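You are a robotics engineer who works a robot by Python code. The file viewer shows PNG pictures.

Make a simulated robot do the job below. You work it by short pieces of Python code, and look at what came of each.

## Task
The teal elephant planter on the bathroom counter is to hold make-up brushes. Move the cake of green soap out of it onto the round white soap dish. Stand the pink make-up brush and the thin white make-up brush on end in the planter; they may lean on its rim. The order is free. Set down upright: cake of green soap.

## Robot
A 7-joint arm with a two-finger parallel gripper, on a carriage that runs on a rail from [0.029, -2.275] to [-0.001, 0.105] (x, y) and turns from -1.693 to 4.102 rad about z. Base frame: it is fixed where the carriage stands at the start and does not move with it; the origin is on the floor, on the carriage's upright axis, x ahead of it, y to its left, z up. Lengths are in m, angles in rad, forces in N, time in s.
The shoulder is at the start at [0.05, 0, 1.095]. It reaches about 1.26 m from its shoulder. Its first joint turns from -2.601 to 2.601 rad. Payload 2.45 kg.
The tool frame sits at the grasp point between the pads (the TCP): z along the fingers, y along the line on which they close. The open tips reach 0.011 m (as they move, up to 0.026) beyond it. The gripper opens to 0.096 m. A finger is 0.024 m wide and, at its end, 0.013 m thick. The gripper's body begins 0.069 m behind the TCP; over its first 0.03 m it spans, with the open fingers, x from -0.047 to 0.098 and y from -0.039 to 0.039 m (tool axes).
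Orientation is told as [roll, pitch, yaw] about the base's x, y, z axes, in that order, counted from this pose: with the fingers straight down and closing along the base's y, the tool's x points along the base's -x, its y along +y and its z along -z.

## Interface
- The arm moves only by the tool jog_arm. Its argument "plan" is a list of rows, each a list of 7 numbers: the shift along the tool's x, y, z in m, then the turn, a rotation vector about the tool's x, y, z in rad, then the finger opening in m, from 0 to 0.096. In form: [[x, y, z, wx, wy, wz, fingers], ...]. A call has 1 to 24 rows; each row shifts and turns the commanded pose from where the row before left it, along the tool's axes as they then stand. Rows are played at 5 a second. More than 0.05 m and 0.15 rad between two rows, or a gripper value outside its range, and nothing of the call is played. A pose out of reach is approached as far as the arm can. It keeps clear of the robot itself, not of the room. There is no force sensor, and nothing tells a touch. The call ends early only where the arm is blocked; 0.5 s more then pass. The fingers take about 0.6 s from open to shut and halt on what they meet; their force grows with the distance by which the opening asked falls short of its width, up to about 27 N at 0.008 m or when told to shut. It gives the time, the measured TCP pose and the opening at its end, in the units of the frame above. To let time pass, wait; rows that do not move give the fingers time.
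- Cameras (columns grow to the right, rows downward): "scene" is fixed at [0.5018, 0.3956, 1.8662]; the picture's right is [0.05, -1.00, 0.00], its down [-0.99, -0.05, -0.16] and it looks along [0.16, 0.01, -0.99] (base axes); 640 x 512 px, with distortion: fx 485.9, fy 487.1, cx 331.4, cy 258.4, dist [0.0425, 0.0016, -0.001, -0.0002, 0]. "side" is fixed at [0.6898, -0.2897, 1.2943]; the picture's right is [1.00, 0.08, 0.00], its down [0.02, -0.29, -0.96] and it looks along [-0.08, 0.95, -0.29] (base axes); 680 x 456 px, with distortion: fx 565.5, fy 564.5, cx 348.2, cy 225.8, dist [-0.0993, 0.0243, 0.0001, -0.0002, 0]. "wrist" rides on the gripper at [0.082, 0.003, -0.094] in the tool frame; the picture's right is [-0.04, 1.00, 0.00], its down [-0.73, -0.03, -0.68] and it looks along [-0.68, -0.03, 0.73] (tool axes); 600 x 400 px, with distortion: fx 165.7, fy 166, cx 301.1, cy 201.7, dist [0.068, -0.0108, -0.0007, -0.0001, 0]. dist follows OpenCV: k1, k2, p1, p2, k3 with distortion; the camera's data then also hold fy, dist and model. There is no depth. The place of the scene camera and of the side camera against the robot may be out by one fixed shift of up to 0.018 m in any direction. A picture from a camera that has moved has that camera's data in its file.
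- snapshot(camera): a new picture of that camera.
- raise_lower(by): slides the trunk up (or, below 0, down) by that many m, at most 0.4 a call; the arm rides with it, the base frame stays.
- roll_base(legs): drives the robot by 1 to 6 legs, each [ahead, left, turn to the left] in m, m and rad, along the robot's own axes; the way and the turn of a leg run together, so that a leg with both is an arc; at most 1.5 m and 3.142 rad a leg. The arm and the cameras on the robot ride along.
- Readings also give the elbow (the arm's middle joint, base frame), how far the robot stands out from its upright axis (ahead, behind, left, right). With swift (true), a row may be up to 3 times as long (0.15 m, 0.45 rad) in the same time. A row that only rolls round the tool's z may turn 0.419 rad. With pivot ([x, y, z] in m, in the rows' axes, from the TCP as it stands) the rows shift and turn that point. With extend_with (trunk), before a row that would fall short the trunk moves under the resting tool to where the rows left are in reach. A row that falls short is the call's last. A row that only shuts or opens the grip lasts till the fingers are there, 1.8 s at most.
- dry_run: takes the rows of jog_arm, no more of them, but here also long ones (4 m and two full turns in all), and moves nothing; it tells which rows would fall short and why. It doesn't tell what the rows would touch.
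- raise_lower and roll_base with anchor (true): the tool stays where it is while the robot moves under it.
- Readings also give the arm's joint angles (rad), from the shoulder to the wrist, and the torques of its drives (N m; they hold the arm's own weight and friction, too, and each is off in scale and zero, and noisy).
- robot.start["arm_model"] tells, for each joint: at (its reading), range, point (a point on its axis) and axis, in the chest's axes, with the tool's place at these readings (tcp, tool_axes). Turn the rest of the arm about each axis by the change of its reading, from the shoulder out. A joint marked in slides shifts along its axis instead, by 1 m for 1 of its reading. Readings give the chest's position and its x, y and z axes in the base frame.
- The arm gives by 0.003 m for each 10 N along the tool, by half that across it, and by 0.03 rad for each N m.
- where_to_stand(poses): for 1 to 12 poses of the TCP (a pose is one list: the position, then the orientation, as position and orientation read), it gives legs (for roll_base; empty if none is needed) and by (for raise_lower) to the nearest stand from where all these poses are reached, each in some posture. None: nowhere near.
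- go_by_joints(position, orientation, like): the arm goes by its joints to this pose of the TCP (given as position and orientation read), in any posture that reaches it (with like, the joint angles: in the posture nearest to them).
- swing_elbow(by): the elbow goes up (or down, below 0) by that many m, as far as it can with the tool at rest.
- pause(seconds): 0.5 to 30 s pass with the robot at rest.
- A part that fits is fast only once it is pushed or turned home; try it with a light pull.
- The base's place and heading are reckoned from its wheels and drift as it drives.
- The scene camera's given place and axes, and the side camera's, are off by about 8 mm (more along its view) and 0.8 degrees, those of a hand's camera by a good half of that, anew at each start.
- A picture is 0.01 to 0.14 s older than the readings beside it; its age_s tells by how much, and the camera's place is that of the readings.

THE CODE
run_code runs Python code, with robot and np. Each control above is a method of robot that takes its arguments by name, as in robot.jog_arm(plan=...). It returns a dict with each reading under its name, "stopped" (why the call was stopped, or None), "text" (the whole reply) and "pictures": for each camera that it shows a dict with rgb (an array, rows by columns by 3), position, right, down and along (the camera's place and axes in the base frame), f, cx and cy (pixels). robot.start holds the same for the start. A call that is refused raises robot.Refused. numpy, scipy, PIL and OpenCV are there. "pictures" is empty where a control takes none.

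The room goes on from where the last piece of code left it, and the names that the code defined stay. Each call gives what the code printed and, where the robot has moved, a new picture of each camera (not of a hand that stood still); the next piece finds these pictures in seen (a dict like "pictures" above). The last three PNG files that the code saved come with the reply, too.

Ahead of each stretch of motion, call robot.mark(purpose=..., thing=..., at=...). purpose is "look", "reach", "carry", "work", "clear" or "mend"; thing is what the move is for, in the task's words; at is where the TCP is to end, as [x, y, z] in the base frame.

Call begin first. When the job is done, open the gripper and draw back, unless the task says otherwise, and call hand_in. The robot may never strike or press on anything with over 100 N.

Request:
begin()

```text
The code runs in /workdir/runs/start0.
time: 0.0
position: [0.8813, 0.2448, 1.1887]
orientation: [0.002, -0.001, 0.0]
finger_gap: 0.0961
joint angles: [-0.286, 1.916, 0.197, 0.262, 0.0, -1.916, 0.286]
joint torques: [0.59, 26.93, 13.09, 9.7, 0.05, 0.06, -0.04]
elbow: [0.7913, 0.2196, 1.3698]
trunk travel left (down, up): [-0.6, 0.11]
robot x, y, heading: [0.0008, -0.0022, 0.0]
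stands out: [0.927, 0.267, 0.332, 2.487]
chest position: [-0.0008, -0.0007, 1.0948]
chest axes: [[1.0, 0.0, 0.0], [0.0, 1.0, 0.0], [0.0, 0.0, 1.0]]
at 0 s; pictures: scene, wrist, side
```

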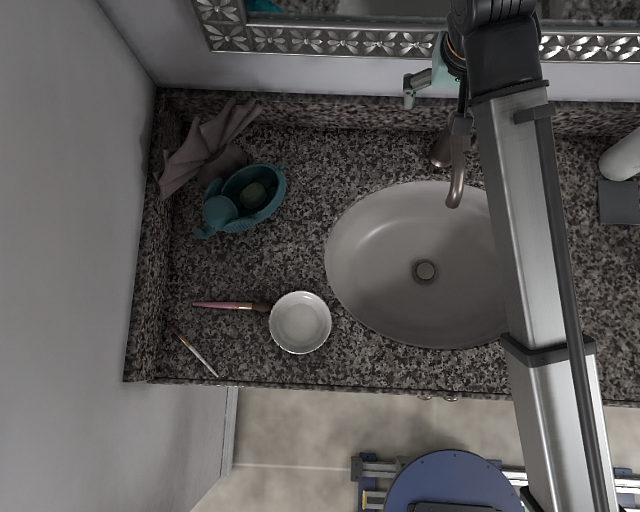

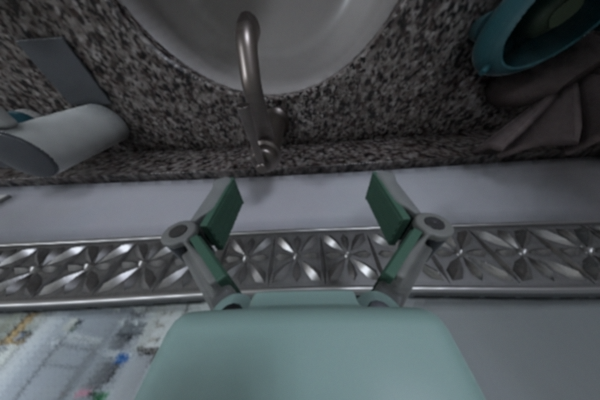

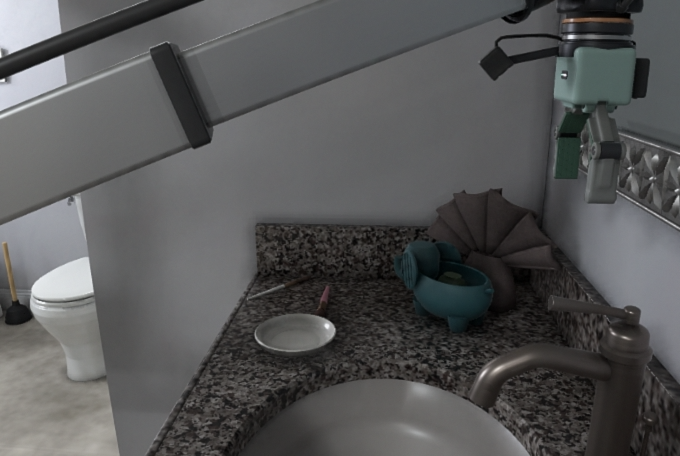

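```python
import numpy as np, cv2
from PIL import Image
s=robot.start
print(s.keys())
for k,v in s.items():
    if k not in('pictures',): print(k,v)
for c,p in s['pictures'].items():
    print(c,{k:v for k,v in p.items() if k!='rgb'},p['rgb'].shape)
def crop(p,x0,y0,x1,y1,sc,name,gamma=1.0):
    im=p['rgb'][y0:y1,x0:x1]
    im=(255*(im/255.0)**gamma).astype(np.uint8)
    im=cv2.resize(im,None,fx=sc,fy=sc,interpolation=cv2.INTER_CUBIC)
    Image.fromarray(im).save(name)
P=s['pictures']
crop(P['scene'],140,80,360,400,4,'a.png',0.6)
crop(P['side'],230,170,570,380,4,'b.png',0.6)
crop(P['wrist'],400,0,600,200,4,'c.png',0.6)
```

```text
dict_keys(['stopped', 'text', 'time', 'position', 'orientation', 'finger_gap', 'joint angles', 'joint torques', 'elbow', 'trunk travel left (down, up)', 'robot x, y, heading', 'stands out', 'chest position', 'chest axes', 'pictures', 'arm_model'])
stopped None
text time: 0.0
position: [0.8813, 0.2448, 1.1887]
orientation: [0.002, -0.001, 0.0]
finger_gap: 0.0961
joint angles: [-0.286, 1.916, 0.197, 0.262, 0.0, -1.916, 0.286]
joint torques: [0.59, 26.93, 13.09, 9.7, 0.05, 0.06, -0.04]
elbow: [0.7913, 0.2196, 1.3698]
trunk travel left (down, up): [-0.6, 0.11]
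robot x, y, heading: [0.0008, -0.0022, 0.0]
stands out: [0.927, 0.267, 0.332, 2.487]
chest position: [-0.0008, -0.0007, 1.0948]
chest axes: [[1.0, 0.0, 0.0], [0.0, 1.0, 0.0], [0.0, 0.0, 1.0]]
time 0.0
position [0.8813, 0.2448, 1.1887]
orientation [0.002, -0.001, 0.0]
finger_gap 0.0961
joint angles [-0.286, 1.916, 0.197, 0.262, 0.0, -1.916, 0.286]
joint torques [0.59, 26.93, 13.09, 9.7, 0.05, 0.06, -0.04]
elbow [0.7913, 0.2196, 1.3698]
trunk travel left (down, up) [-0.6, 0.11]
robot x, y, heading [0.0008, -0.0022, 0.0]
stands out [0.927, 0.267, 0.332, 2.487]
chest position [-0.0008, -0.0007, 1.0948]
chest axes [[1.0, 0.0, 0.0], [0.0, 1.0, 0.0], [0.0, 0.0, 1.0]]
arm_model {'at': [-0.28693, 1.91637, 0.19809, 0.26145, 0.0, -1.91637, 0.28711], 'range': [[-2.56563, 2.56563], [0.66323, 2.40855], [0.0, 0.29671], [0.0, 0.29671], [-2.86234, 2.86234], [-2.00713, 2.00713], [-3.00197, 3.00197]], 'point': [[0.05, 0.0, -0.13], [0.05, 0.0, 0.0], [0.5356, 0.1433, 0.1823], [0.7896, 0.2183, 0.2777], [0.7896, 0.2183, 0.2777], [0.8798, 0.2449, 0.3115], [0.8798, 0.2449, 0.2465]], 'axis': [[0.0, 0.0, -1.0], [0.2831, -0.9591, 0.0], [0.9024, 0.2663, 0.3388], [0.9024, 0.2663, 0.3388], [0.9024, 0.2663, 0.3388], [0.2831, -0.9591, 0.0], [0.0, 0.0, -1.0]], 'slides': [False, False, True, True, False, False, False], 'tcp': [0.8798, 0.2449, 0.0949], 'tool_axes': [[-1.0, 0.0001, 0.0], [0.0001, 1.0, 0.0], [0.0, 0.0, -1.0]]}
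scene {'position': array([0.5018, 0.3956, 1.8662]), 'right': array([ 0.0507, -0.9987,  0.    ]), 'down': array([-0.9853, -0.0501, -0.1632]), 'along': array([ 0.163 ,  0.0083, -0.9866]), 'f': 485.9, 'cx': 331.4, 'cy': 258.4, 'fy': 487.1, 'dist': array([ 0.0425,  0.0016, -0.001 , -0.0002,  0.    ]), 'model': 'radial', 'age_s': 0.034} (512, 640, 3)
wrist {'position': array([0.7986, 0.2481, 1.2842]), 'right': array([0.0399, 0.9992, 0.0012]), 'down': array([ 0.7333, -0.0301,  0.6791]), 'along': array([ 0.6787, -0.0263, -0.734 ]), 'f': 165.7, 'cx': 301.1, 'cy': 201.7, 'fy': 166.0, 'dist': array([ 0.068 , -0.0108, -0.0007, -0.0001,  0.    ]), 'model': 'radial', 'age_s': 0.022} (400, 600, 3)
side {'position': array([ 0.6898, -0.2897,  1.2943]), 'right': array([0.9969, 0.079 , 0.    ]), 'down': array([ 0.0229, -0.2894, -0.9569]), 'along': array([-0.0756,  0.9539, -0.2904]), 'f': 565.5, 'cx': 348.2, 'cy': 225.8, 'fy': 564.5, 'dist': array([-0.0993,  0.0243,  0.0001, -0.0002,  0.    ]), 'model': 'radial', 'age_s': 0.041} (456, 680, 3)
at 0 s; pictures: a.png, b.png, c.png
```

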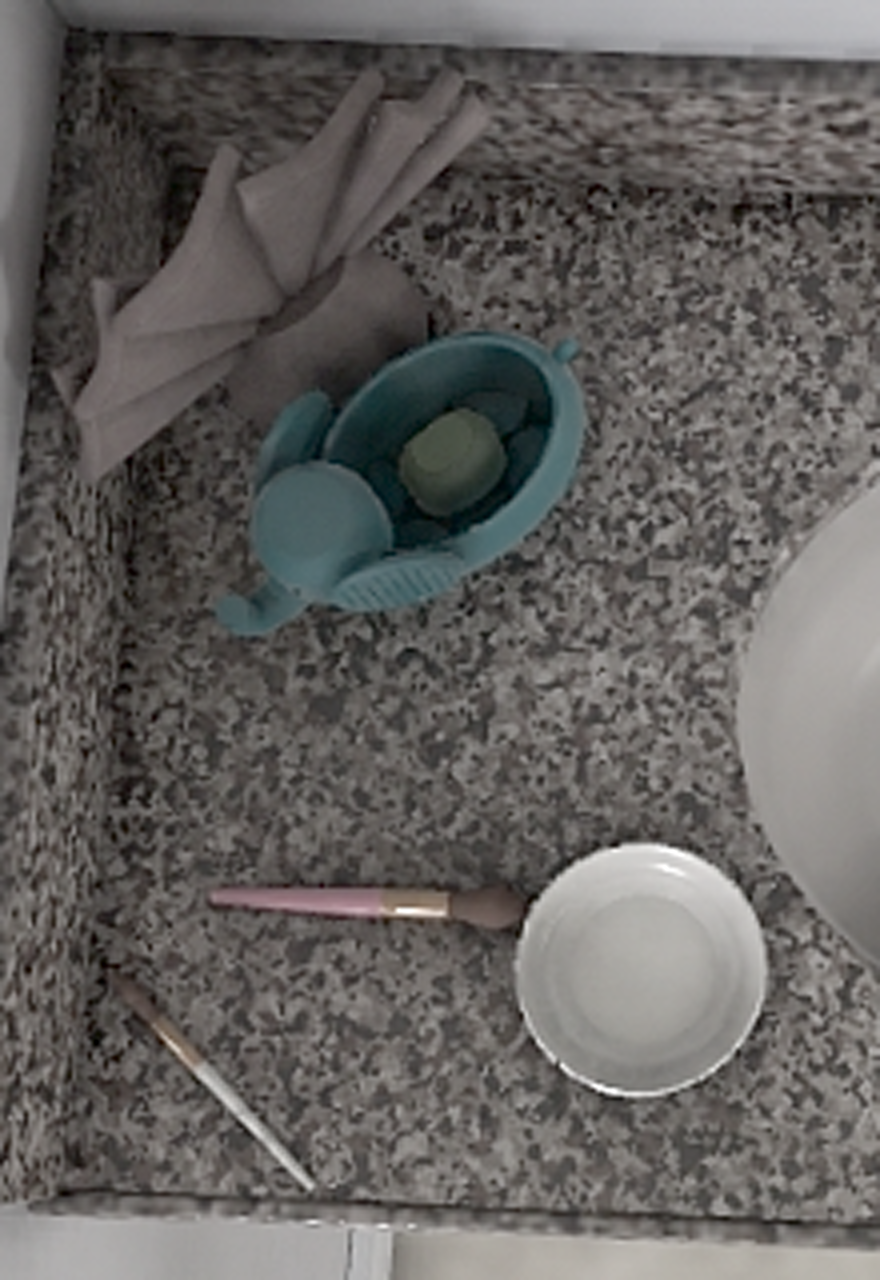

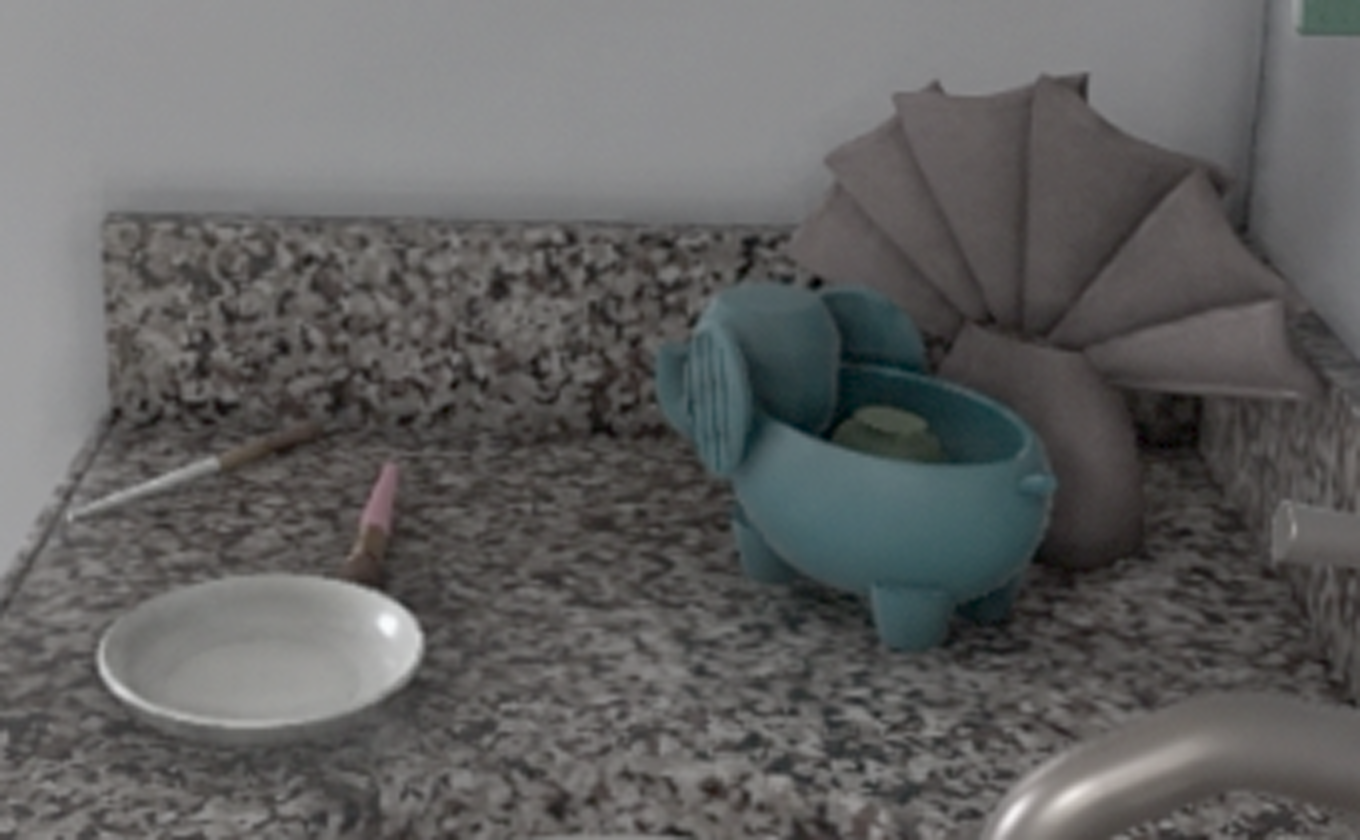

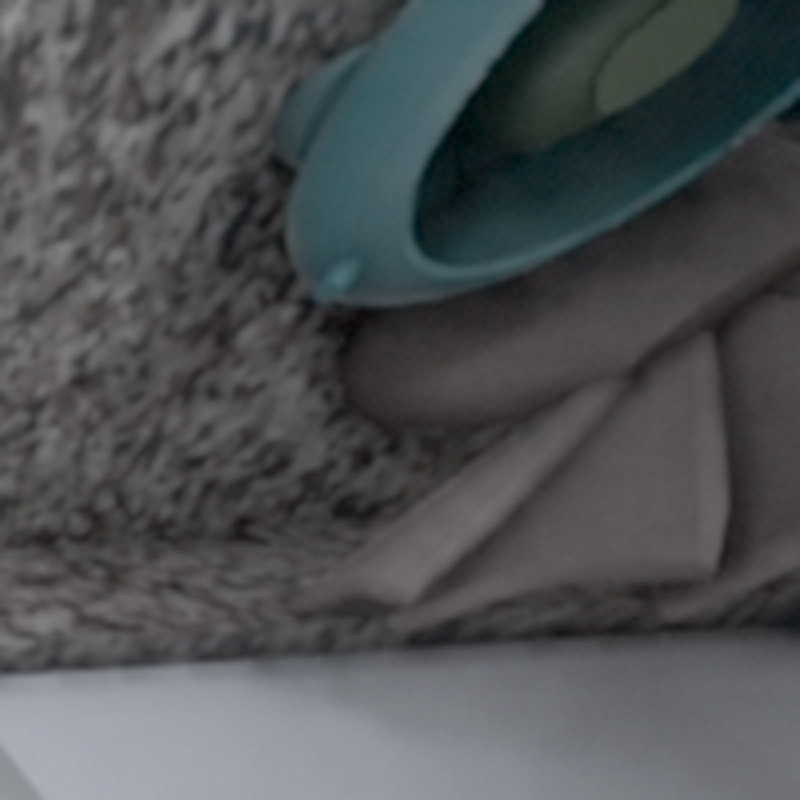

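```python
from scipy.spatial.transform import Rotation as Rot
from scipy.optimize import least_squares
def K(p): return np.array([[p['f'],0,p['cx']],[0,p['fy'],p['cy']],[0,0,1.]])
def RC(p):
    R=np.array([p['right'],p['down'],p['along']],float)
    u,_,vt=np.linalg.svd(R); return u@vt
def ray(p,uv):
    n=cv2.undistortPointsIter(np.array([[uv]],float),K(p),np.array(p['dist'],float),None,None,(3,100,1e-9))[0,0]
    d=RC(p).T@np.array([n[0],n[1],1.]); return np.array(p['position'],float),d/np.linalg.norm(d)
def proj(p,X):
    X=np.atleast_2d(np.array(X,float)); c=(X-p['position'])@RC(p).T
    uv,_=cv2.projectPoints(c,np.zeros(3),np.zeros(3),K(p),np.array(p['dist'],float)); return uv[:,0]
def onz(p,uv,z):
    o,d=ray(p,uv); return o+d*(z-o[2])/d[2]
def tri(*obs):
    A=np.zeros((3,3));b=np.zeros(3);rs=[]
    for p,uv in obs:
        o,d=ray(p,uv);M=np.eye(3)-np.outer(d,d);A+=M;b+=M@o;rs.append((o,M))
    X=np.linalg.solve(A,b); return X,[round(float(np.linalg.norm(M@(X-o))),4) for o,M in rs]
def gcrop(p,x0,y0,x1,y1,sc,name,gamma=0.6,step=10,pts=None):
    im=p['rgb'][y0:y1,x0:x1]
    im=(255*(im/255.0)**gamma).astype(np.uint8)
    im=cv2.resize(im,None,fx=sc,fy=sc,interpolation=cv2.INTER_CUBIC).copy()
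    for x in range((x0//step+1)*step,x1,step):
        X=int((x-x0+.5)*sc); cv2.line(im,(X,0),(X,8),(255,255,0),1); cv2.putText(im,str(x),(X-12,20),0,0.38,(255,255,0),1)
    for y in range((y0//step+1)*step,y1,step):
        Y=int((y-y0+.5)*sc); cv2.line(im,(0,Y),(8,Y),(255,255,0),1); cv2.putText(im,str(y),(10,Y+4),0,0.38,(255,255,0),1)
    if pts is not None:
        for u,v in pts: cv2.circle(im,(int((u-x0+.5)*sc),int((v-y0+.5)*sc)),2,(255,0,0),-1)
    Image.fromarray(im).save(name)
P0=P
sc_,sd_,wr_=P['scene'],P['side'],P['wrist']
def a2(x,y): return (140+x/4-.5,80+y/4-.5)
def b2(x,y): return (230+x/4-.5,170+y/4-.5)
def c2(x,y): return (400+x/4-.5,y/4-.5)
for n,a,b in [('white tip',(313,1188),(68,518)),('white ferrule',(200,1068),(220,463)),('white bristle',(115,980),(322,427)),('pink end',(209,897),(391,464)),('pink ferr',(383,902),(375,528)),('tail',(572,347),(1030,485)),('soap top',(445,443),(888,419)),('dish',(641,969),(261,650)),('trunk',(228,610),(668,352)),('head top',(308,520),(770,295))]:
    print(n,tri((sc_,a2(*a)),(sd_,b2(*b))))
print(tri((sc_,a2(572,347)),(sd_,b2(1030,485)),(wr_,c2(340,278))))
print(tri((sc_,a2(445,443)),(sd_,b2(888,419)),(wr_,c2(668,45))))
gcrop(sc_,185,150,300,250,9,'a.png',0.5)
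gcrop(sd_,385,230,505,340,9,'b.png',0.5)
gcrop(wr_,460,0,600,100,8,'c.png',0.5)
```

```text
white tip (array([0.42633063, 0.61866137, 0.87549082]), [0.0086, 0.0086])
white ferrule (array([0.48297278, 0.67927554, 0.87839148]), [0.0098, 0.0098])
white bristle (array([0.52444162, 0.72553279, 0.8791317 ]), [0.0102, 0.0102])
pink end (array([0.56565373, 0.68237777, 0.87927023]), [0.0078, 0.0078])
pink ferr (array([0.5680074 , 0.59337992, 0.88696977]), [0.0088, 0.0088])
tail (array([0.83402494, 0.50843547, 0.95248421]), [0.0033, 0.0033])
soap top (array([0.78380488, 0.56683806, 0.95424889]), [0.0054, 0.0054])
dish (array([0.54095707, 0.46175458, 0.89590069]), [0.0089, 0.0089])
trunk (array([0.69667059, 0.66691029, 0.94463534]), [0.0043, 0.0043])
head top (array([0.73557155, 0.62166507, 0.98705297]), [0.0074, 0.0074])
(array([0.83816659, 0.51237386, 0.95388547]), [0.0086, 0.0019, 0.0099])
(array([0.78711087, 0.57061766, 0.95579195]), [0.0098, 0.0026, 0.0089])
at 0 s; pictures: a.png, b.png, c.png
```

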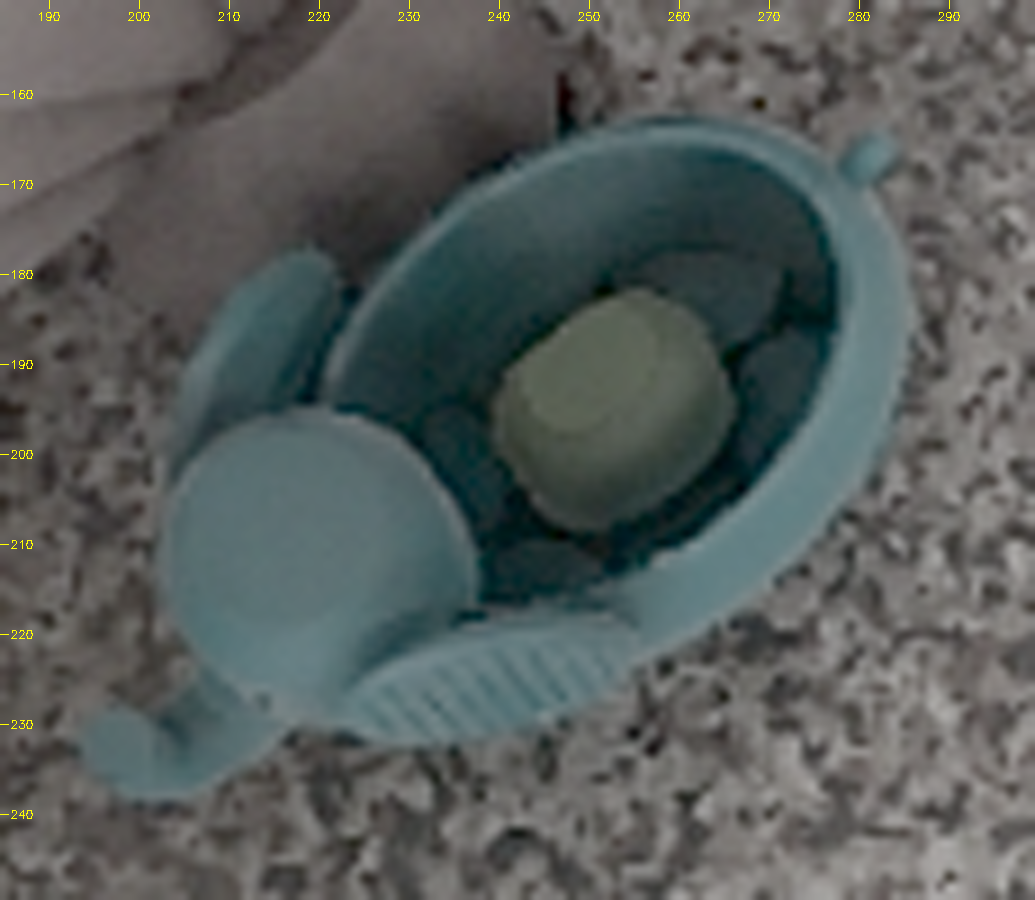

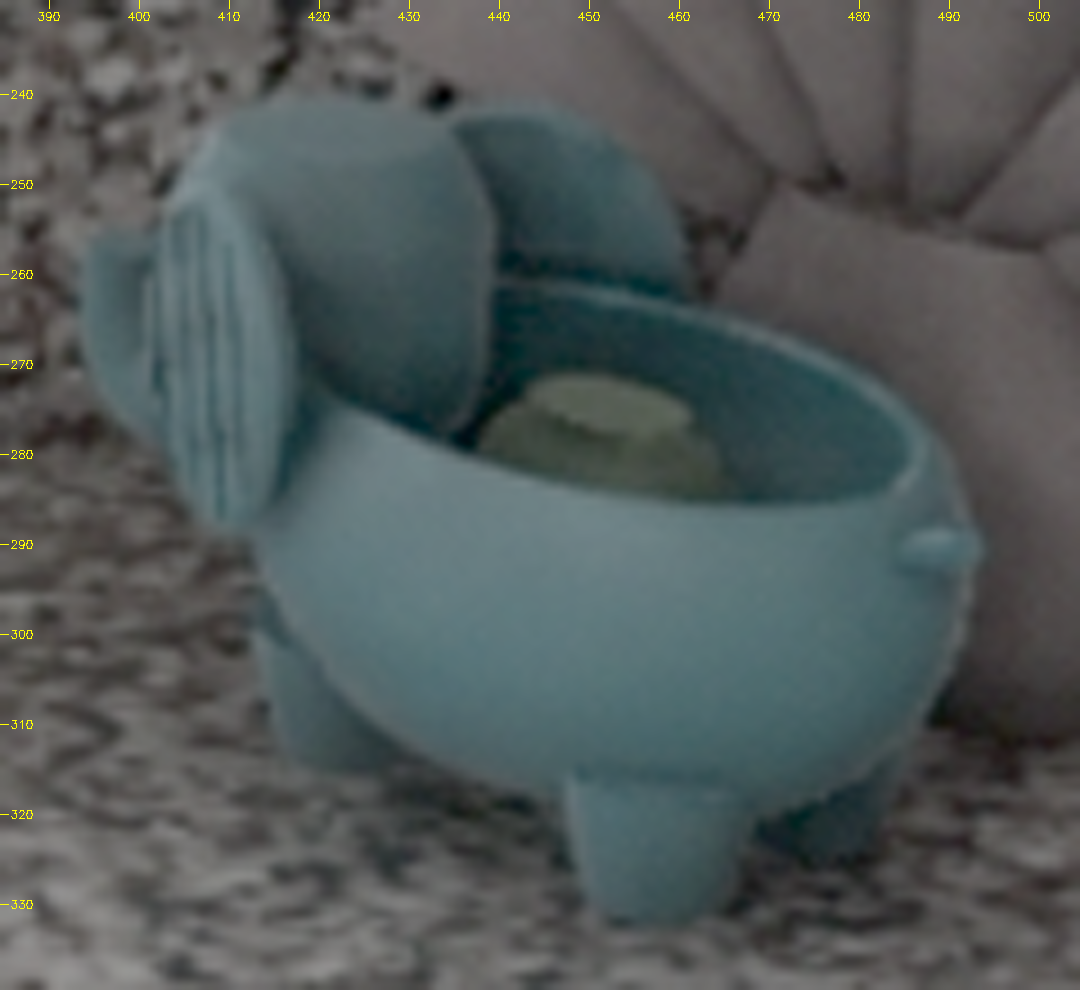

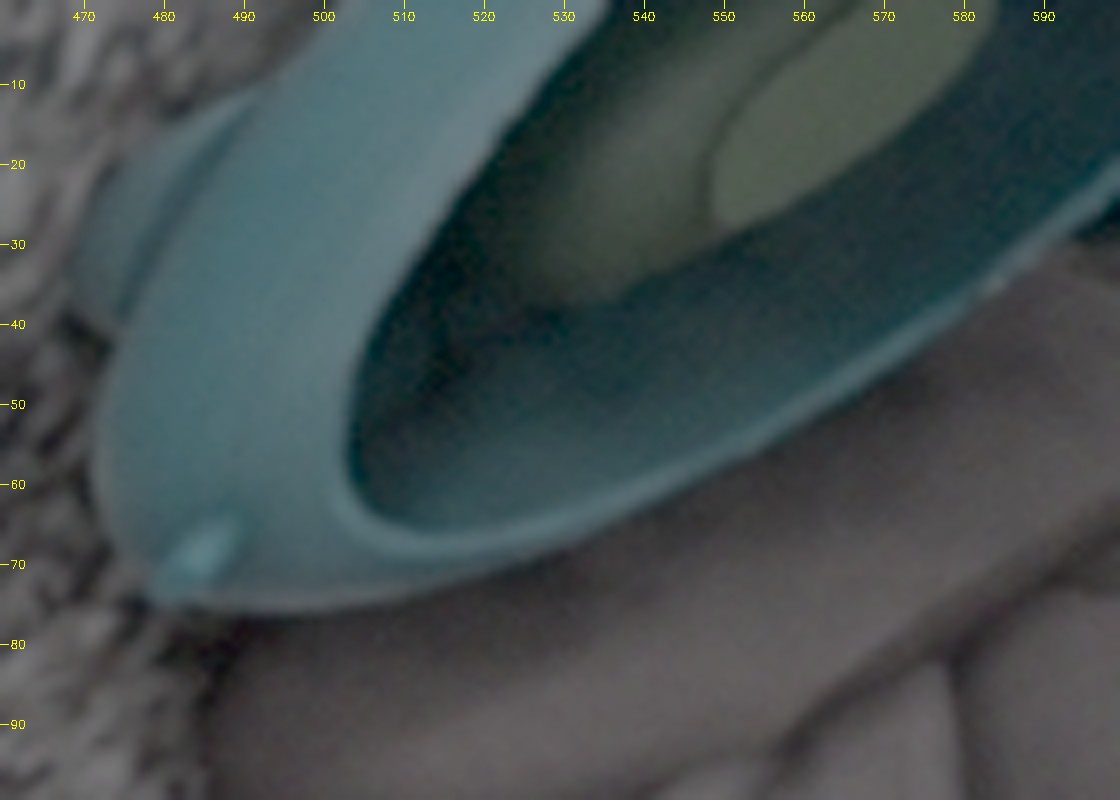

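```python
def Rtool(ori): return Rot.from_euler('xyz',ori).as_matrix()@np.diag([-1,1,-1.])
R0=Rtool(s['orientation']);p0=np.array(s['position'])
pts=[p0+R0@np.array(v) for v in [(0,0,0),(0.012,0.048,0.011),(-0.012,0.048,0.011),(0.012,-0.048,0.011),(-0.012,-0.048,0.011),(0.012,-0.061,0.011),(-0.012,-0.061,0.011),(0.082,0.003,-0.094),(0,0,-0.069),(0,0,-0.2166)]]
gcrop(sd_,460,0,680,220,5,'a.png',0.7,pts=proj(sd_,pts))
gcrop(sc_,390,0,560,220,5,'b.png',0.7,pts=proj(sc_,pts))
gcrop(wr_,150,150,470,330,4,'c.png',0.7,pts=proj(wr_,pts[:7]))
print(proj(sd_,pts)); print(proj(wr_,pts[:7]))
```

```text
[[593.88432488 173.97177301]
 [565.63971036 174.66743035]
 [588.7378588  175.18311646]
 [597.01286717 197.21013967]
 [624.21953268 197.83286947]
 [602.15175636 200.9197166 ]
 [630.02488931 201.55799687]
 [514.23242171  70.62515113]
 [602.22232368 100.38634375]
 [618.95539263 -71.8435538 ]]
[[300.95932395 196.29416888]
 [364.68452328 172.42056501]
 [358.278092   196.77190925]
 [237.34297134 176.67294161]
 [245.88697019 200.07386242]
 [220.07379025 177.0921619 ]
 [230.68514779 200.498332  ]]
at 0 s; pictures: a.png, b.png, c.png
```

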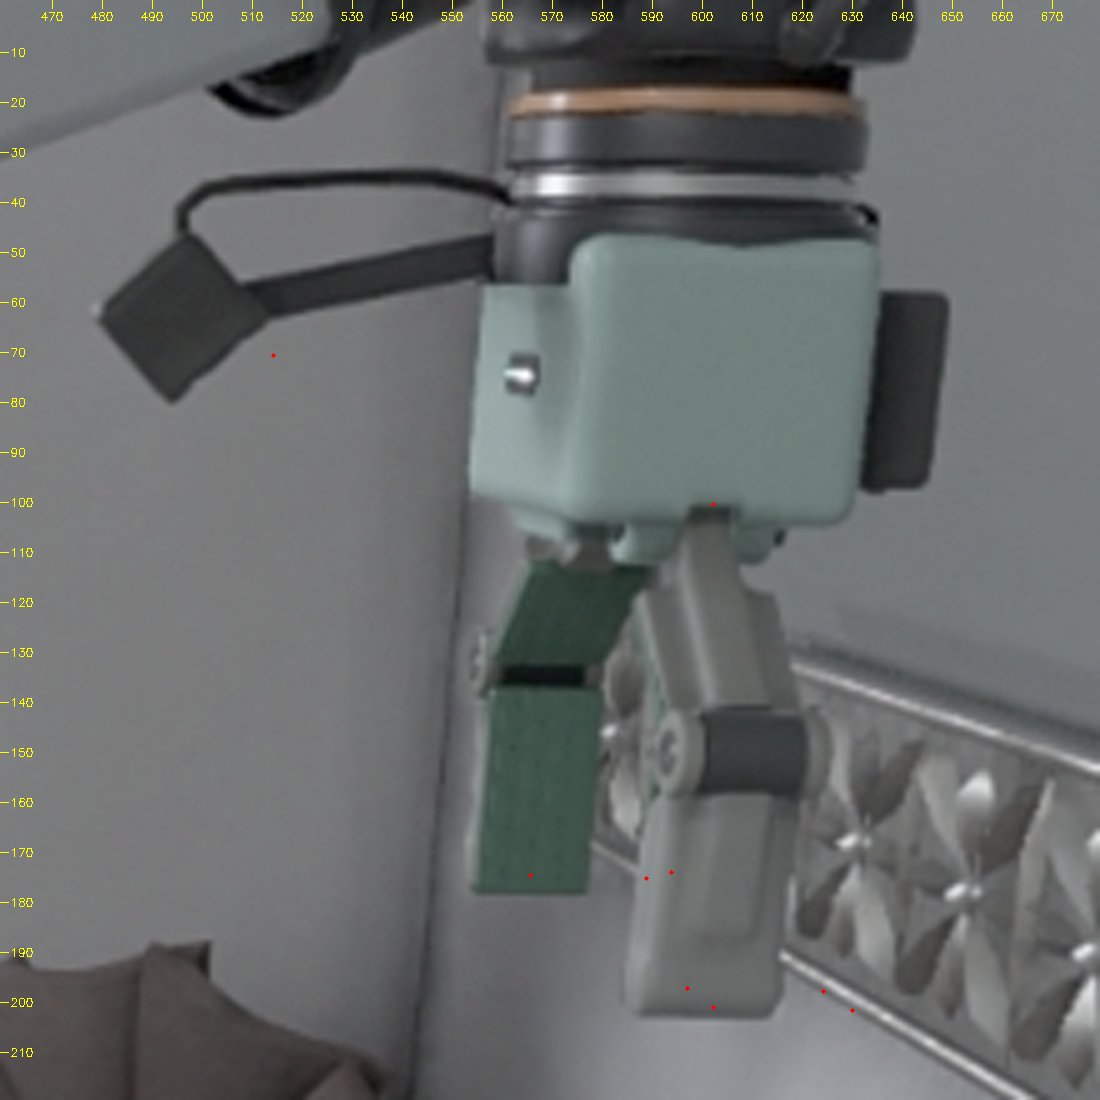

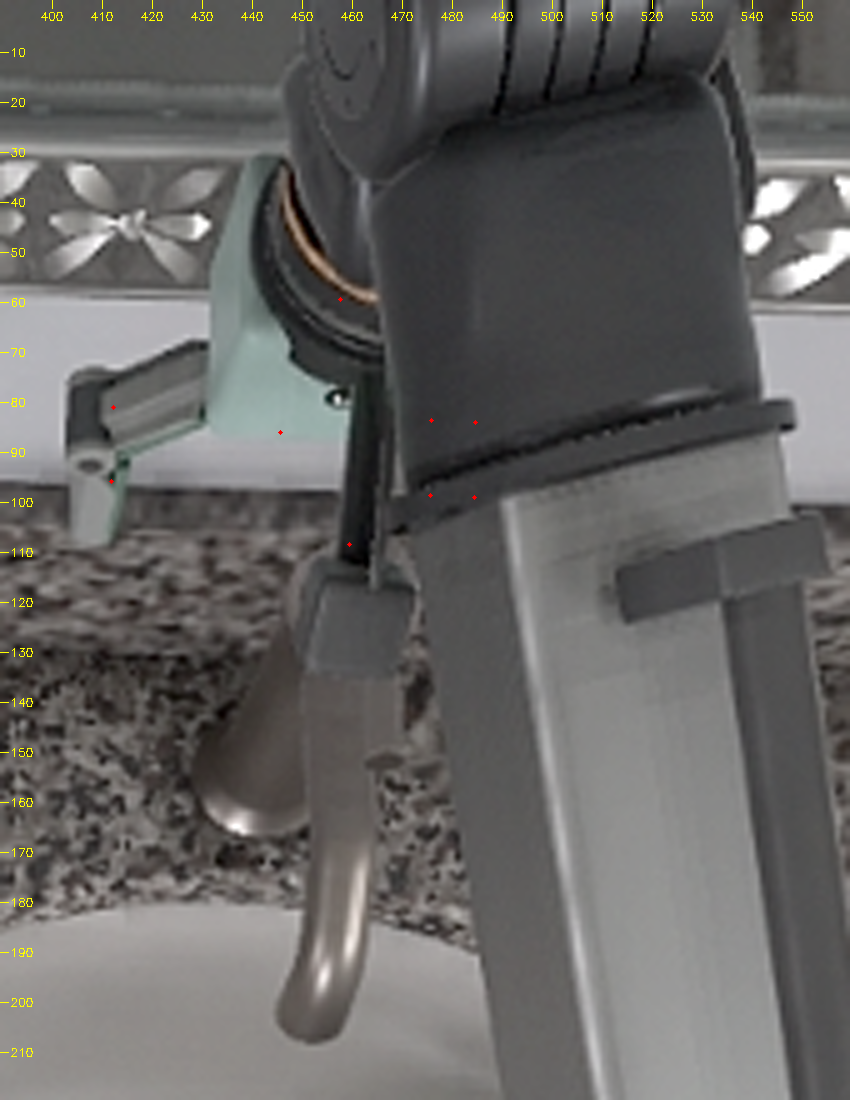

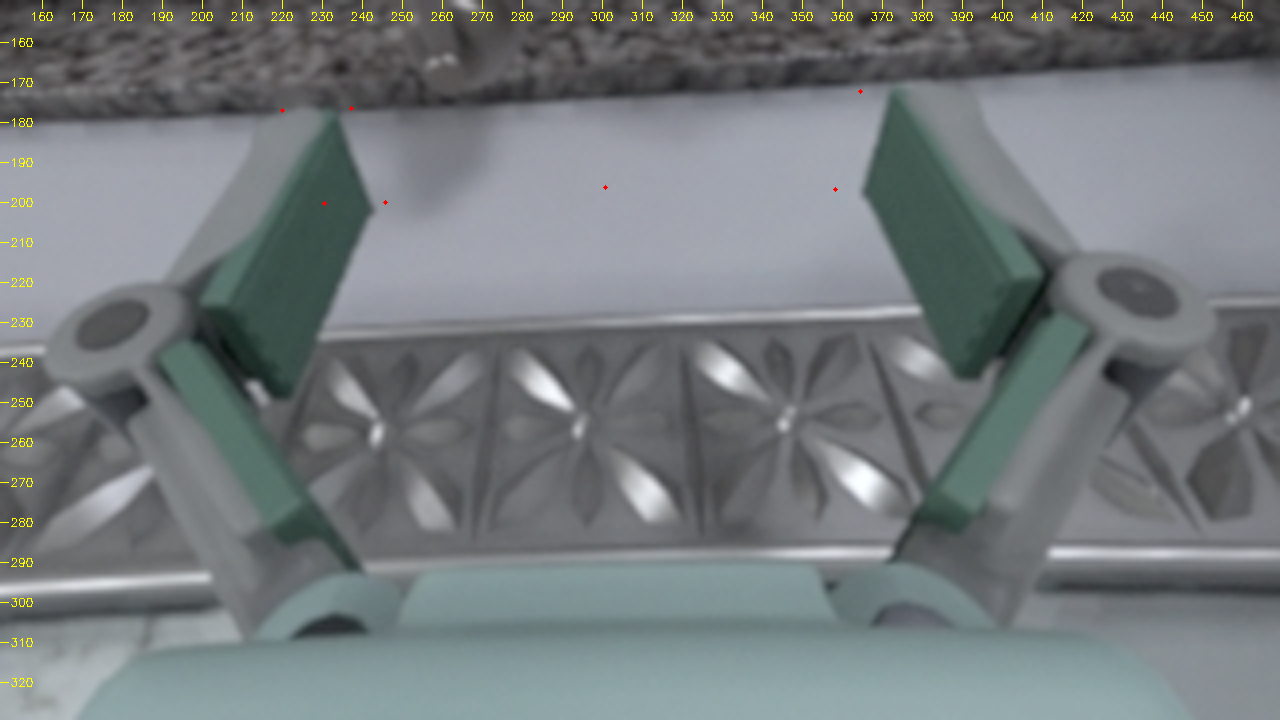

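```python
def adj(p,d):
    q=dict(p); R=Rot.from_rotvec(d[3:6]).as_matrix()@RC(p).T
    q['position']=np.array(p['position'])+d[:3]; q['right'],q['down'],q['along']=R[:,0],R[:,1],R[:,2]; return q
obs={'wt':dict(sc=a2(313,1188),sd=b2(68,518)),'wf':dict(sc=a2(200,1068),sd=b2(220,463)),'pe':dict(sc=a2(209,897),sd=b2(391,464)),
'dish':dict(sc=a2(641,969),sd=b2(261,648)),
'tail':dict(sc=(281.5,166.8),sd=(490.5,290.3),wr=(483.5,70)),
'soap':dict(sc=(250.5,190.5),sd=(452,274.3),wr=(566,11)),
'trunk':dict(sc=(197.5,232.5),sd=(397.5,256.5)),
'head':dict(sc=(217,209.5),sd=(422,243.8)),
'cornerTop':dict(sc=(123,381),sd=(256,223.5)),
'padRn':dict(sd=(554.5,178),wr=(373.5,172),sc=(411.5,108.5)),
'padRf':dict(sd=(576.5,178.3),wr=(365.5,197)),
'padRbn':dict(sd=(558,137.3),wr=(403,219),sc=(413.5,93.5)),
'padRbf':dict(sd=(579.5,137.3),wr=(389,244)),
'padLn':dict(wr=(233,177.5)),'padLf':dict(wr=(242.5,202)),'padLbn':dict(wr=(206,226)),'padLbf':dict(wr=(222,249))}
free=[k for k in obs if not k.startswith('pad')]
X0=[tri((sc_,obs[k]['sc']),(sd_,obs[k]['sd']))[0] for k in free]
def unpack(x):
    cams=dict(sc=adj(sc_,x[0:6]),sd=adj(sd_,x[6:12]),wr=adj(wr_,x[12:18]))
    hw,yt,yb,zt,zb=x[18:23]
    X={k:x[26+3*i:29+3*i] for i,k in enumerate(free)}
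    for nm,sg in (('R',1),('L',-1)):
        for t,v in (('n',(hw,sg*yt,zt)),('f',(-hw,sg*yt,zt)),('bn',(hw,sg*yb,zb)),('bf',(-hw,sg*yb,zb))): X['pad'+nm+t]=p0+R0@np.array(v)
    return cams,X
def res(x):
    cams,X=unpack(x); r=[]
    for k,o in obs.items():
        for c,uv in o.items(): r+=list((proj(cams[c],X[k])[0]-uv)/0.8)
    sh=x[23:26]
    r+=list((x[0:3]-sh)/0.007)+list(x[3:6]/0.01)+list((x[6:9]-sh)/0.007)+list(x[9:12]/0.01)+list(x[12:15]/0.003)+list(x[15:18]/0.006)+list(sh/0.008)
    r+=[(x[18]-0.0115)/0.001,(x[21]-0.011)/0.001]
    return np.array(r)
x0=np.r_[np.zeros(18),0.012,0.05,0.048,0.011,-0.025,0,0,0,np.ravel(X0)]
f=least_squares(res,x0); x=f.x
np.set_printoptions(precision=4,suppress=True,linewidth=150)
print(f.cost,x[:6],x[6:12],x[12:18],x[18:26],sep='\n')
cams,X=unpack(x)
for k in obs: print(k,X[k],{c:(proj(cams[c],X[k])[0]-uv).round(1) for c,uv in obs[k].items()})
SC,SD=cams['sc'],cams['sd']
# rim
rim=[(222,193),(227,182),(235,173),(245,167),(257,164.5),(268,166.5),(275,173),(278,183),(276.5,193),(271,202),(263,209.5),(253,214.5)]
for z in (0.95,0.955,0.96,0.965):
    print(z,proj(SD,[onz(SC,u,z) for u in rim]).round(0).tolist())
```

```text
11.106497188614293
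[ 0.0077 -0.0052  0.0055  0.0111 -0.0121  0.0012]
[ 0.0061 -0.012   0.0078  0.0025  0.01   -0.0037]
[ 0.002  -0.0014 -0.0039  0.0032 -0.0028 -0.0057]
[ 0.0117  0.0508  0.0522  0.0106 -0.0334  0.005  -0.0062  0.0048]
wt [0.4371 0.6219 0.883 ] {'sc': array([0. , 0.2]), 'sd': array([ 0.2, -0. ])}
wf [0.4941 0.6836 0.8855] {'sc': array([-0.1, -0.8]), 'sd': array([-0.7,  0.1])}
pe [0.5773 0.6877 0.8854] {'sc': array([0. , 0.1]), 'sd': array([ 0.1, -0. ])}
dish [0.552  0.4657 0.9017] {'sc': array([-0. , -0.2]), 'sd': array([-0.2,  0. ])}
tail [0.8515 0.5169 0.9542] {'sc': array([-0. , -0.1]), 'sd': array([-0.2,  0. ]), 'wr': array([-0. ,  0.1])}
soap [0.7982 0.5739 0.9577] {'sc': array([-0.1,  0.2]), 'sd': array([ 0.2, -0.1]), 'wr': array([-0.1, -0.1])}
trunk [0.7097 0.6703 0.9527] {'sc': array([0. , 0.4]), 'sd': array([ 0.4, -0.1])}
head [0.749  0.6266 0.9919] {'sc': array([ 0. , -0.7]), 'sd': array([-0.6,  0.2])}
cornerTop [0.4285 0.7638 0.9842] {'sc': array([0.1, 0.5]), 'sd': array([ 0.6, -0. ])}
padRn [0.8696 0.2956 1.1782] {'sd': array([0. , 0.3]), 'wr': array([-0.4,  0.5]), 'sc': array([-0.9,  0. ])}
padRf [0.893  0.2956 1.1782] {'sd': array([-0. ,  0.3]), 'wr': array([0.2, 0.1])}
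padRbn [0.8696 0.2969 1.2221] {'sd': array([-0.3, -0.4]), 'wr': array([0.2, 0.1]), 'sc': array([0.9, 0.2])}
padRbf [0.893  0.2969 1.2222] {'sd': array([ 0.5, -0.2]), 'wr': array([0.1, 0.3])}
padLn [0.8696 0.194  1.1779] {'wr': array([0.1, 0.6])}
padLf [0.893 0.194 1.178] {'wr': array([-0.1, -0.5])}
padLbn [0.8696 0.1925 1.2219] {'wr': array([-0.1, -0.7])}
padLbf [0.893  0.1925 1.222 ] {'wr': array([-0. , -0.2])}
0.95 [[446.0, 266.0], [460.0, 268.0], [472.0, 271.0], [481.0, 275.0], [487.0, 281.0], [488.0, 286.0], [481.0, 289.0], [469.0, 291.0], [455.0, 291.0], [443.0, 288.0], [432.0, 284.0], [425.0, 280.0]]
0.955 [[445.0, 264.0], [459.0, 266.0], [471.0, 269.0], [481.0, 273.0], [487.0, 278.0], [487.0, 283.0], [480.0, 287.0], [468.0, 288.0], [455.0, 288.0], [442.0, 285.0], [431.0, 282.0], [424.0, 277.0]]
0.96 [[444.0, 261.0], [458.0, 263.0], [470.0, 266.0], [480.0, 270.0], [486.0, 275.0], [486.0, 281.0], [479.0, 284.0], [467.0, 286.0], [454.0, 285.0], [441.0, 282.0], [431.0, 279.0], [423.0, 274.0]]
0.965 [[444.0, 259.0], [457.0, 261.0], [469.0, 264.0], [479.0, 268.0], [485.0, 273.0], [485.0, 278.0], [478.0, 281.0], [466.0, 283.0], [453.0, 282.0], [440.0, 280.0], [430.0, 276.0], [422.0, 272.0]]
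at 0 s; pictures: none, as the robot has not moved
```

```python
rimP=np.array([onz(SC,u,0.959) for u in rim]); print(rimP)
soapo=[(239.5,195),(241,190),(246,185),(252,182),(257,181.7),(261,185),(265,190),(266.3,195),(264,200),(258,205),(251,208.3),(246,207),(241.5,201)]
soapP=np.array([onz(SC,u,0.94) for u in soapo]); print(soapP)
e=cv2.fitEllipse((rimP[:,:2]*1000).astype(np.float32)); print(e)
print(cv2.fitEllipse((soapP[:,:2]*1000).astype(np.float32)), cv2.minAreaRect((soapP[:,:2]*1000).astype(np.float32)))
for n,a,b in [('fan1',(228,148),(1045,78)),('fan2',(372,72),(1200,172)),('fan3',(80,410),(828,160)),('fan4',(483,118),(1322,392))]:
    print(n,tri((SC,a2(*a)),(SD,b2(*b))))
def Rz(a): return Rot.from_rotvec([0,0,a]).as_matrix()
RD=np.diag([-1,1,-1.])
state=dict(p=np.array(s['position']),R=Rtool(s['orientation']),g=0.096)
def rows_from(poses,p=None,R=None):
    p=state['p'] if p is None else p; R=state['R'] if R is None else R; rows=[]
    for (q,Q,g) in poses:
        rows.append([*(R.T@(q-p)),*Rot.from_matrix(R.T@Q).as_rotvec(),float(np.clip(g,0,0.096))]); p,R=q,Q
    return [[float(v) for v in r] for r in rows]
from scipy.interpolate import PchipInterpolator
def path(wps,vmax=0.035,wmax=0.12,n=None,ease=True):
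    # wps: list of (p,R,g); smooth path from the current pose through them
    W=[(state['p'],state['R'],state['g'])]+list(wps)
    d=[max(np.linalg.norm(W[i+1][0]-W[i][0])/vmax,np.linalg.norm(Rot.from_matrix(W[i][1].T@W[i+1][1]).as_rotvec())/wmax,1e-3) for i in range(len(W)-1)]
    t=np.r_[0,np.cumsum(d)]
    fp=PchipInterpolator(t,np.array([w[0] for w in W])) if len(W)>2 else (lambda u:W[0][0]+(W[1][0]-W[0][0])*u/t[-1])
    from scipy.spatial.transform import Slerp
    fr=Slerp(t,Rot.from_matrix([w[1] for w in W]))
    N=n or max(2,int(np.ceil(t[-1]))+(2 if ease else 0))
    while True:
        w=np.ones(N)
        if ease and N>=4: w[0]=.5;w[-1]=.35;w[-2]=.75
        u=np.minimum(np.cumsum(w)/w.sum()*t[-1],t[-1])
        poses=[(np.array(fp(a)),fr(a).as_matrix(),float(np.interp(a,t,[w_[2] for w_ in W]))) for a in u]
        r=np.array(rows_from(poses))
        if np.linalg.norm(r[:,:3],axis=1).max()<0.0495 and np.linalg.norm(r[:,3:6],axis=1).max()<0.149: return poses
        N+=1
log=[]
def go(poses,**kw):
    out=None
    for i in range(0,len(poses),24):
        ch=poses[i:i+24]
        out=robot.jog_arm(plan=rows_from(ch),**kw)
        state.update(p=ch[-1][0],R=ch[-1][1],g=ch[-1][2])
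        if out['stopped']:
            state.update(p=np.array(out['position']),R=Rtool(out['orientation'])); break
    print(out['text']); print('err',np.array(out['position'])-poses[-1][0],Rot.from_matrix(Rtool(out['orientation'])@poses[-1][1].T).as_rotvec())
    return out
def dry(poses):
    print(len(poses),robot.dry_run(plan=rows_from(poses[:24] if len(poses)<=24 else poses[1::2]+[poses[-1]]))['text'])
pl=path([(np.array([0.80,0.52,1.13]),Rz(-0.7)@RD,0.07),(np.array([0.798,0.572,1.04]),Rz(-0.85)@RD,0.06),(np.array([0.798,0.572,0.93]),Rz(-0.85)@RD,0.06)])
dry(pl)
```

```text
[[0.7902 0.6286 0.959 ]
 [0.813  0.6208 0.959 ]
 [0.8321 0.6067 0.959 ]
 [0.8454 0.588  0.959 ]
 [0.8518 0.5648 0.959 ]
 [0.8488 0.5428 0.959 ]
 [0.8361 0.5281 0.959 ]
 [0.816  0.5208 0.959 ]
 [0.7956 0.5223 0.959 ]
 [0.777  0.5317 0.959 ]
 [0.7611 0.5462 0.959 ]
 [0.7502 0.5648 0.959 ]]
[[0.7937 0.5984 0.94  ]
 [0.8042 0.5962 0.94  ]
 [0.815  0.5871 0.94  ]
 [0.8219 0.5756 0.94  ]
 [0.823  0.5657 0.94  ]
 [0.8165 0.5572 0.94  ]
 [0.8066 0.5484 0.94  ]
 [0.7964 0.5451 0.94  ]
 [0.7859 0.5489 0.94  ]
 [0.7751 0.56   0.94  ]
 [0.7676 0.5733 0.94  ]
 [0.7698 0.5835 0.94  ]
 [0.7816 0.5934 0.94  ]]
((798.56787109375, 574.31591796875), (93.29068756103516, 120.06289672851562), 43.49123001098633)
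((795.4691162109375, 572.1380615234375), (50.250022888183594, 54.95326614379883), 58.86573028564453) ((795.8286743164062, 572.6705322265625), (47.900352478027344, 50.646549224853516), 41.381507873535156)
fan1 (array([0.874 , 0.6497, 1.0883]), [0.0089, 0.0089])
fan2 (array([0.9285, 0.5985, 1.0608]), [0.007, 0.007])
fan3 (array([0.7822, 0.7248, 1.0278]), [0.0013, 0.0013])
fan4 (array([0.9659, 0.564 , 0.974 ]), [0.0047, 0.0047])
17 every row is in reach
at 0 s; pictures: scene, wrist, side
```

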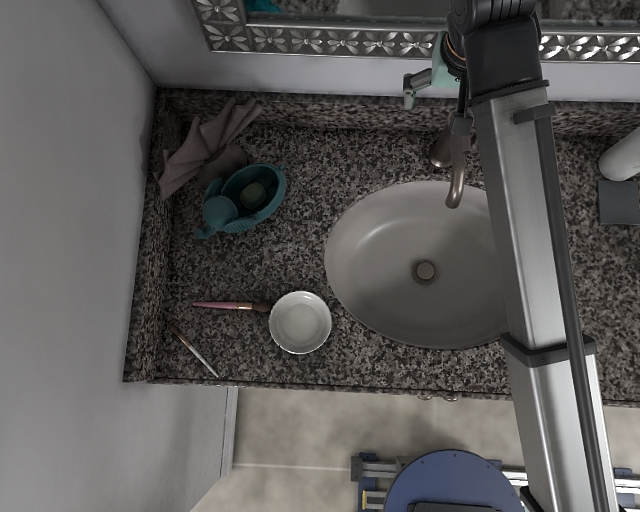

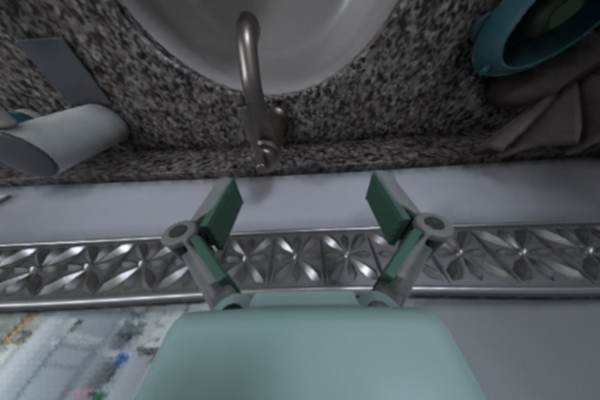

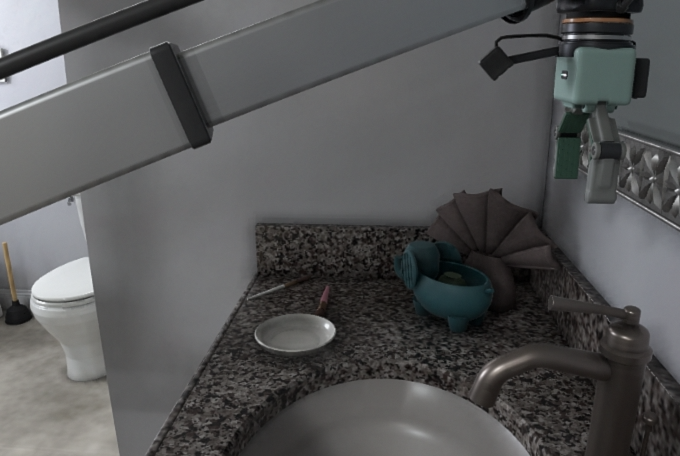

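```python
views=[dict(p=p0,R=R0,g=0.096,pic=P0)]
def grab(o,cams=('wrist','scene','side')):
    pic={}
    for c in cams:
        pic[c]=o['pictures'][c] if c in o.get('pictures',{}) else robot.snapshot(camera=c)['pictures'][c]
    v=dict(p=np.array(o['position']),R=Rtool(o['orientation']),g=o['finger_gap'],pic=pic); views.append(v); return v
robot.mark(purpose='reach',thing='cake of green soap',at=[0.798,0.573,0.935])
o=go(path([(np.array([0.802,0.53,1.115]),Rz(-0.74)@RD,0.066)]))
v=grab(o)
gcrop(v['pic']['wrist'],150,0,500,260,4,'a.png',0.6,step=20)
```

```text
time: 2.9
position: [0.8045, 0.5298, 1.1161]
orientation: [-0.003, -0.002, -0.743]
finger_gap: 0.0662
joint angles: [-0.613, 1.824, 0.216, 0.276, -0.002, -1.826, 1.354]
joint torques: [0.31, 28.91, 9.31, 7.68, 0.07, 0.02, 0.04]
elbow: [0.7267, 0.4728, 1.31]
joints allow a turn about the tool's z of: [1.571, -4.363]
trunk travel left (down, up): [-0.6, 0.11]
robot x, y, heading: [0.0008, -0.0022, 0.0]
stands out: [0.856, 0.267, 0.614, 2.487]
chest position: [-0.0008, -0.0007, 1.0948]
chest axes: [[1.0, 0.0, 0.0], [0.0, 1.0, 0.0], [0.0, 0.0, 1.0]]
err [ 0.0025 -0.0002  0.0011] [-0.0036  0.0006 -0.003 ]
at 3 s; pictures: scene, wrist, side, a.png
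```

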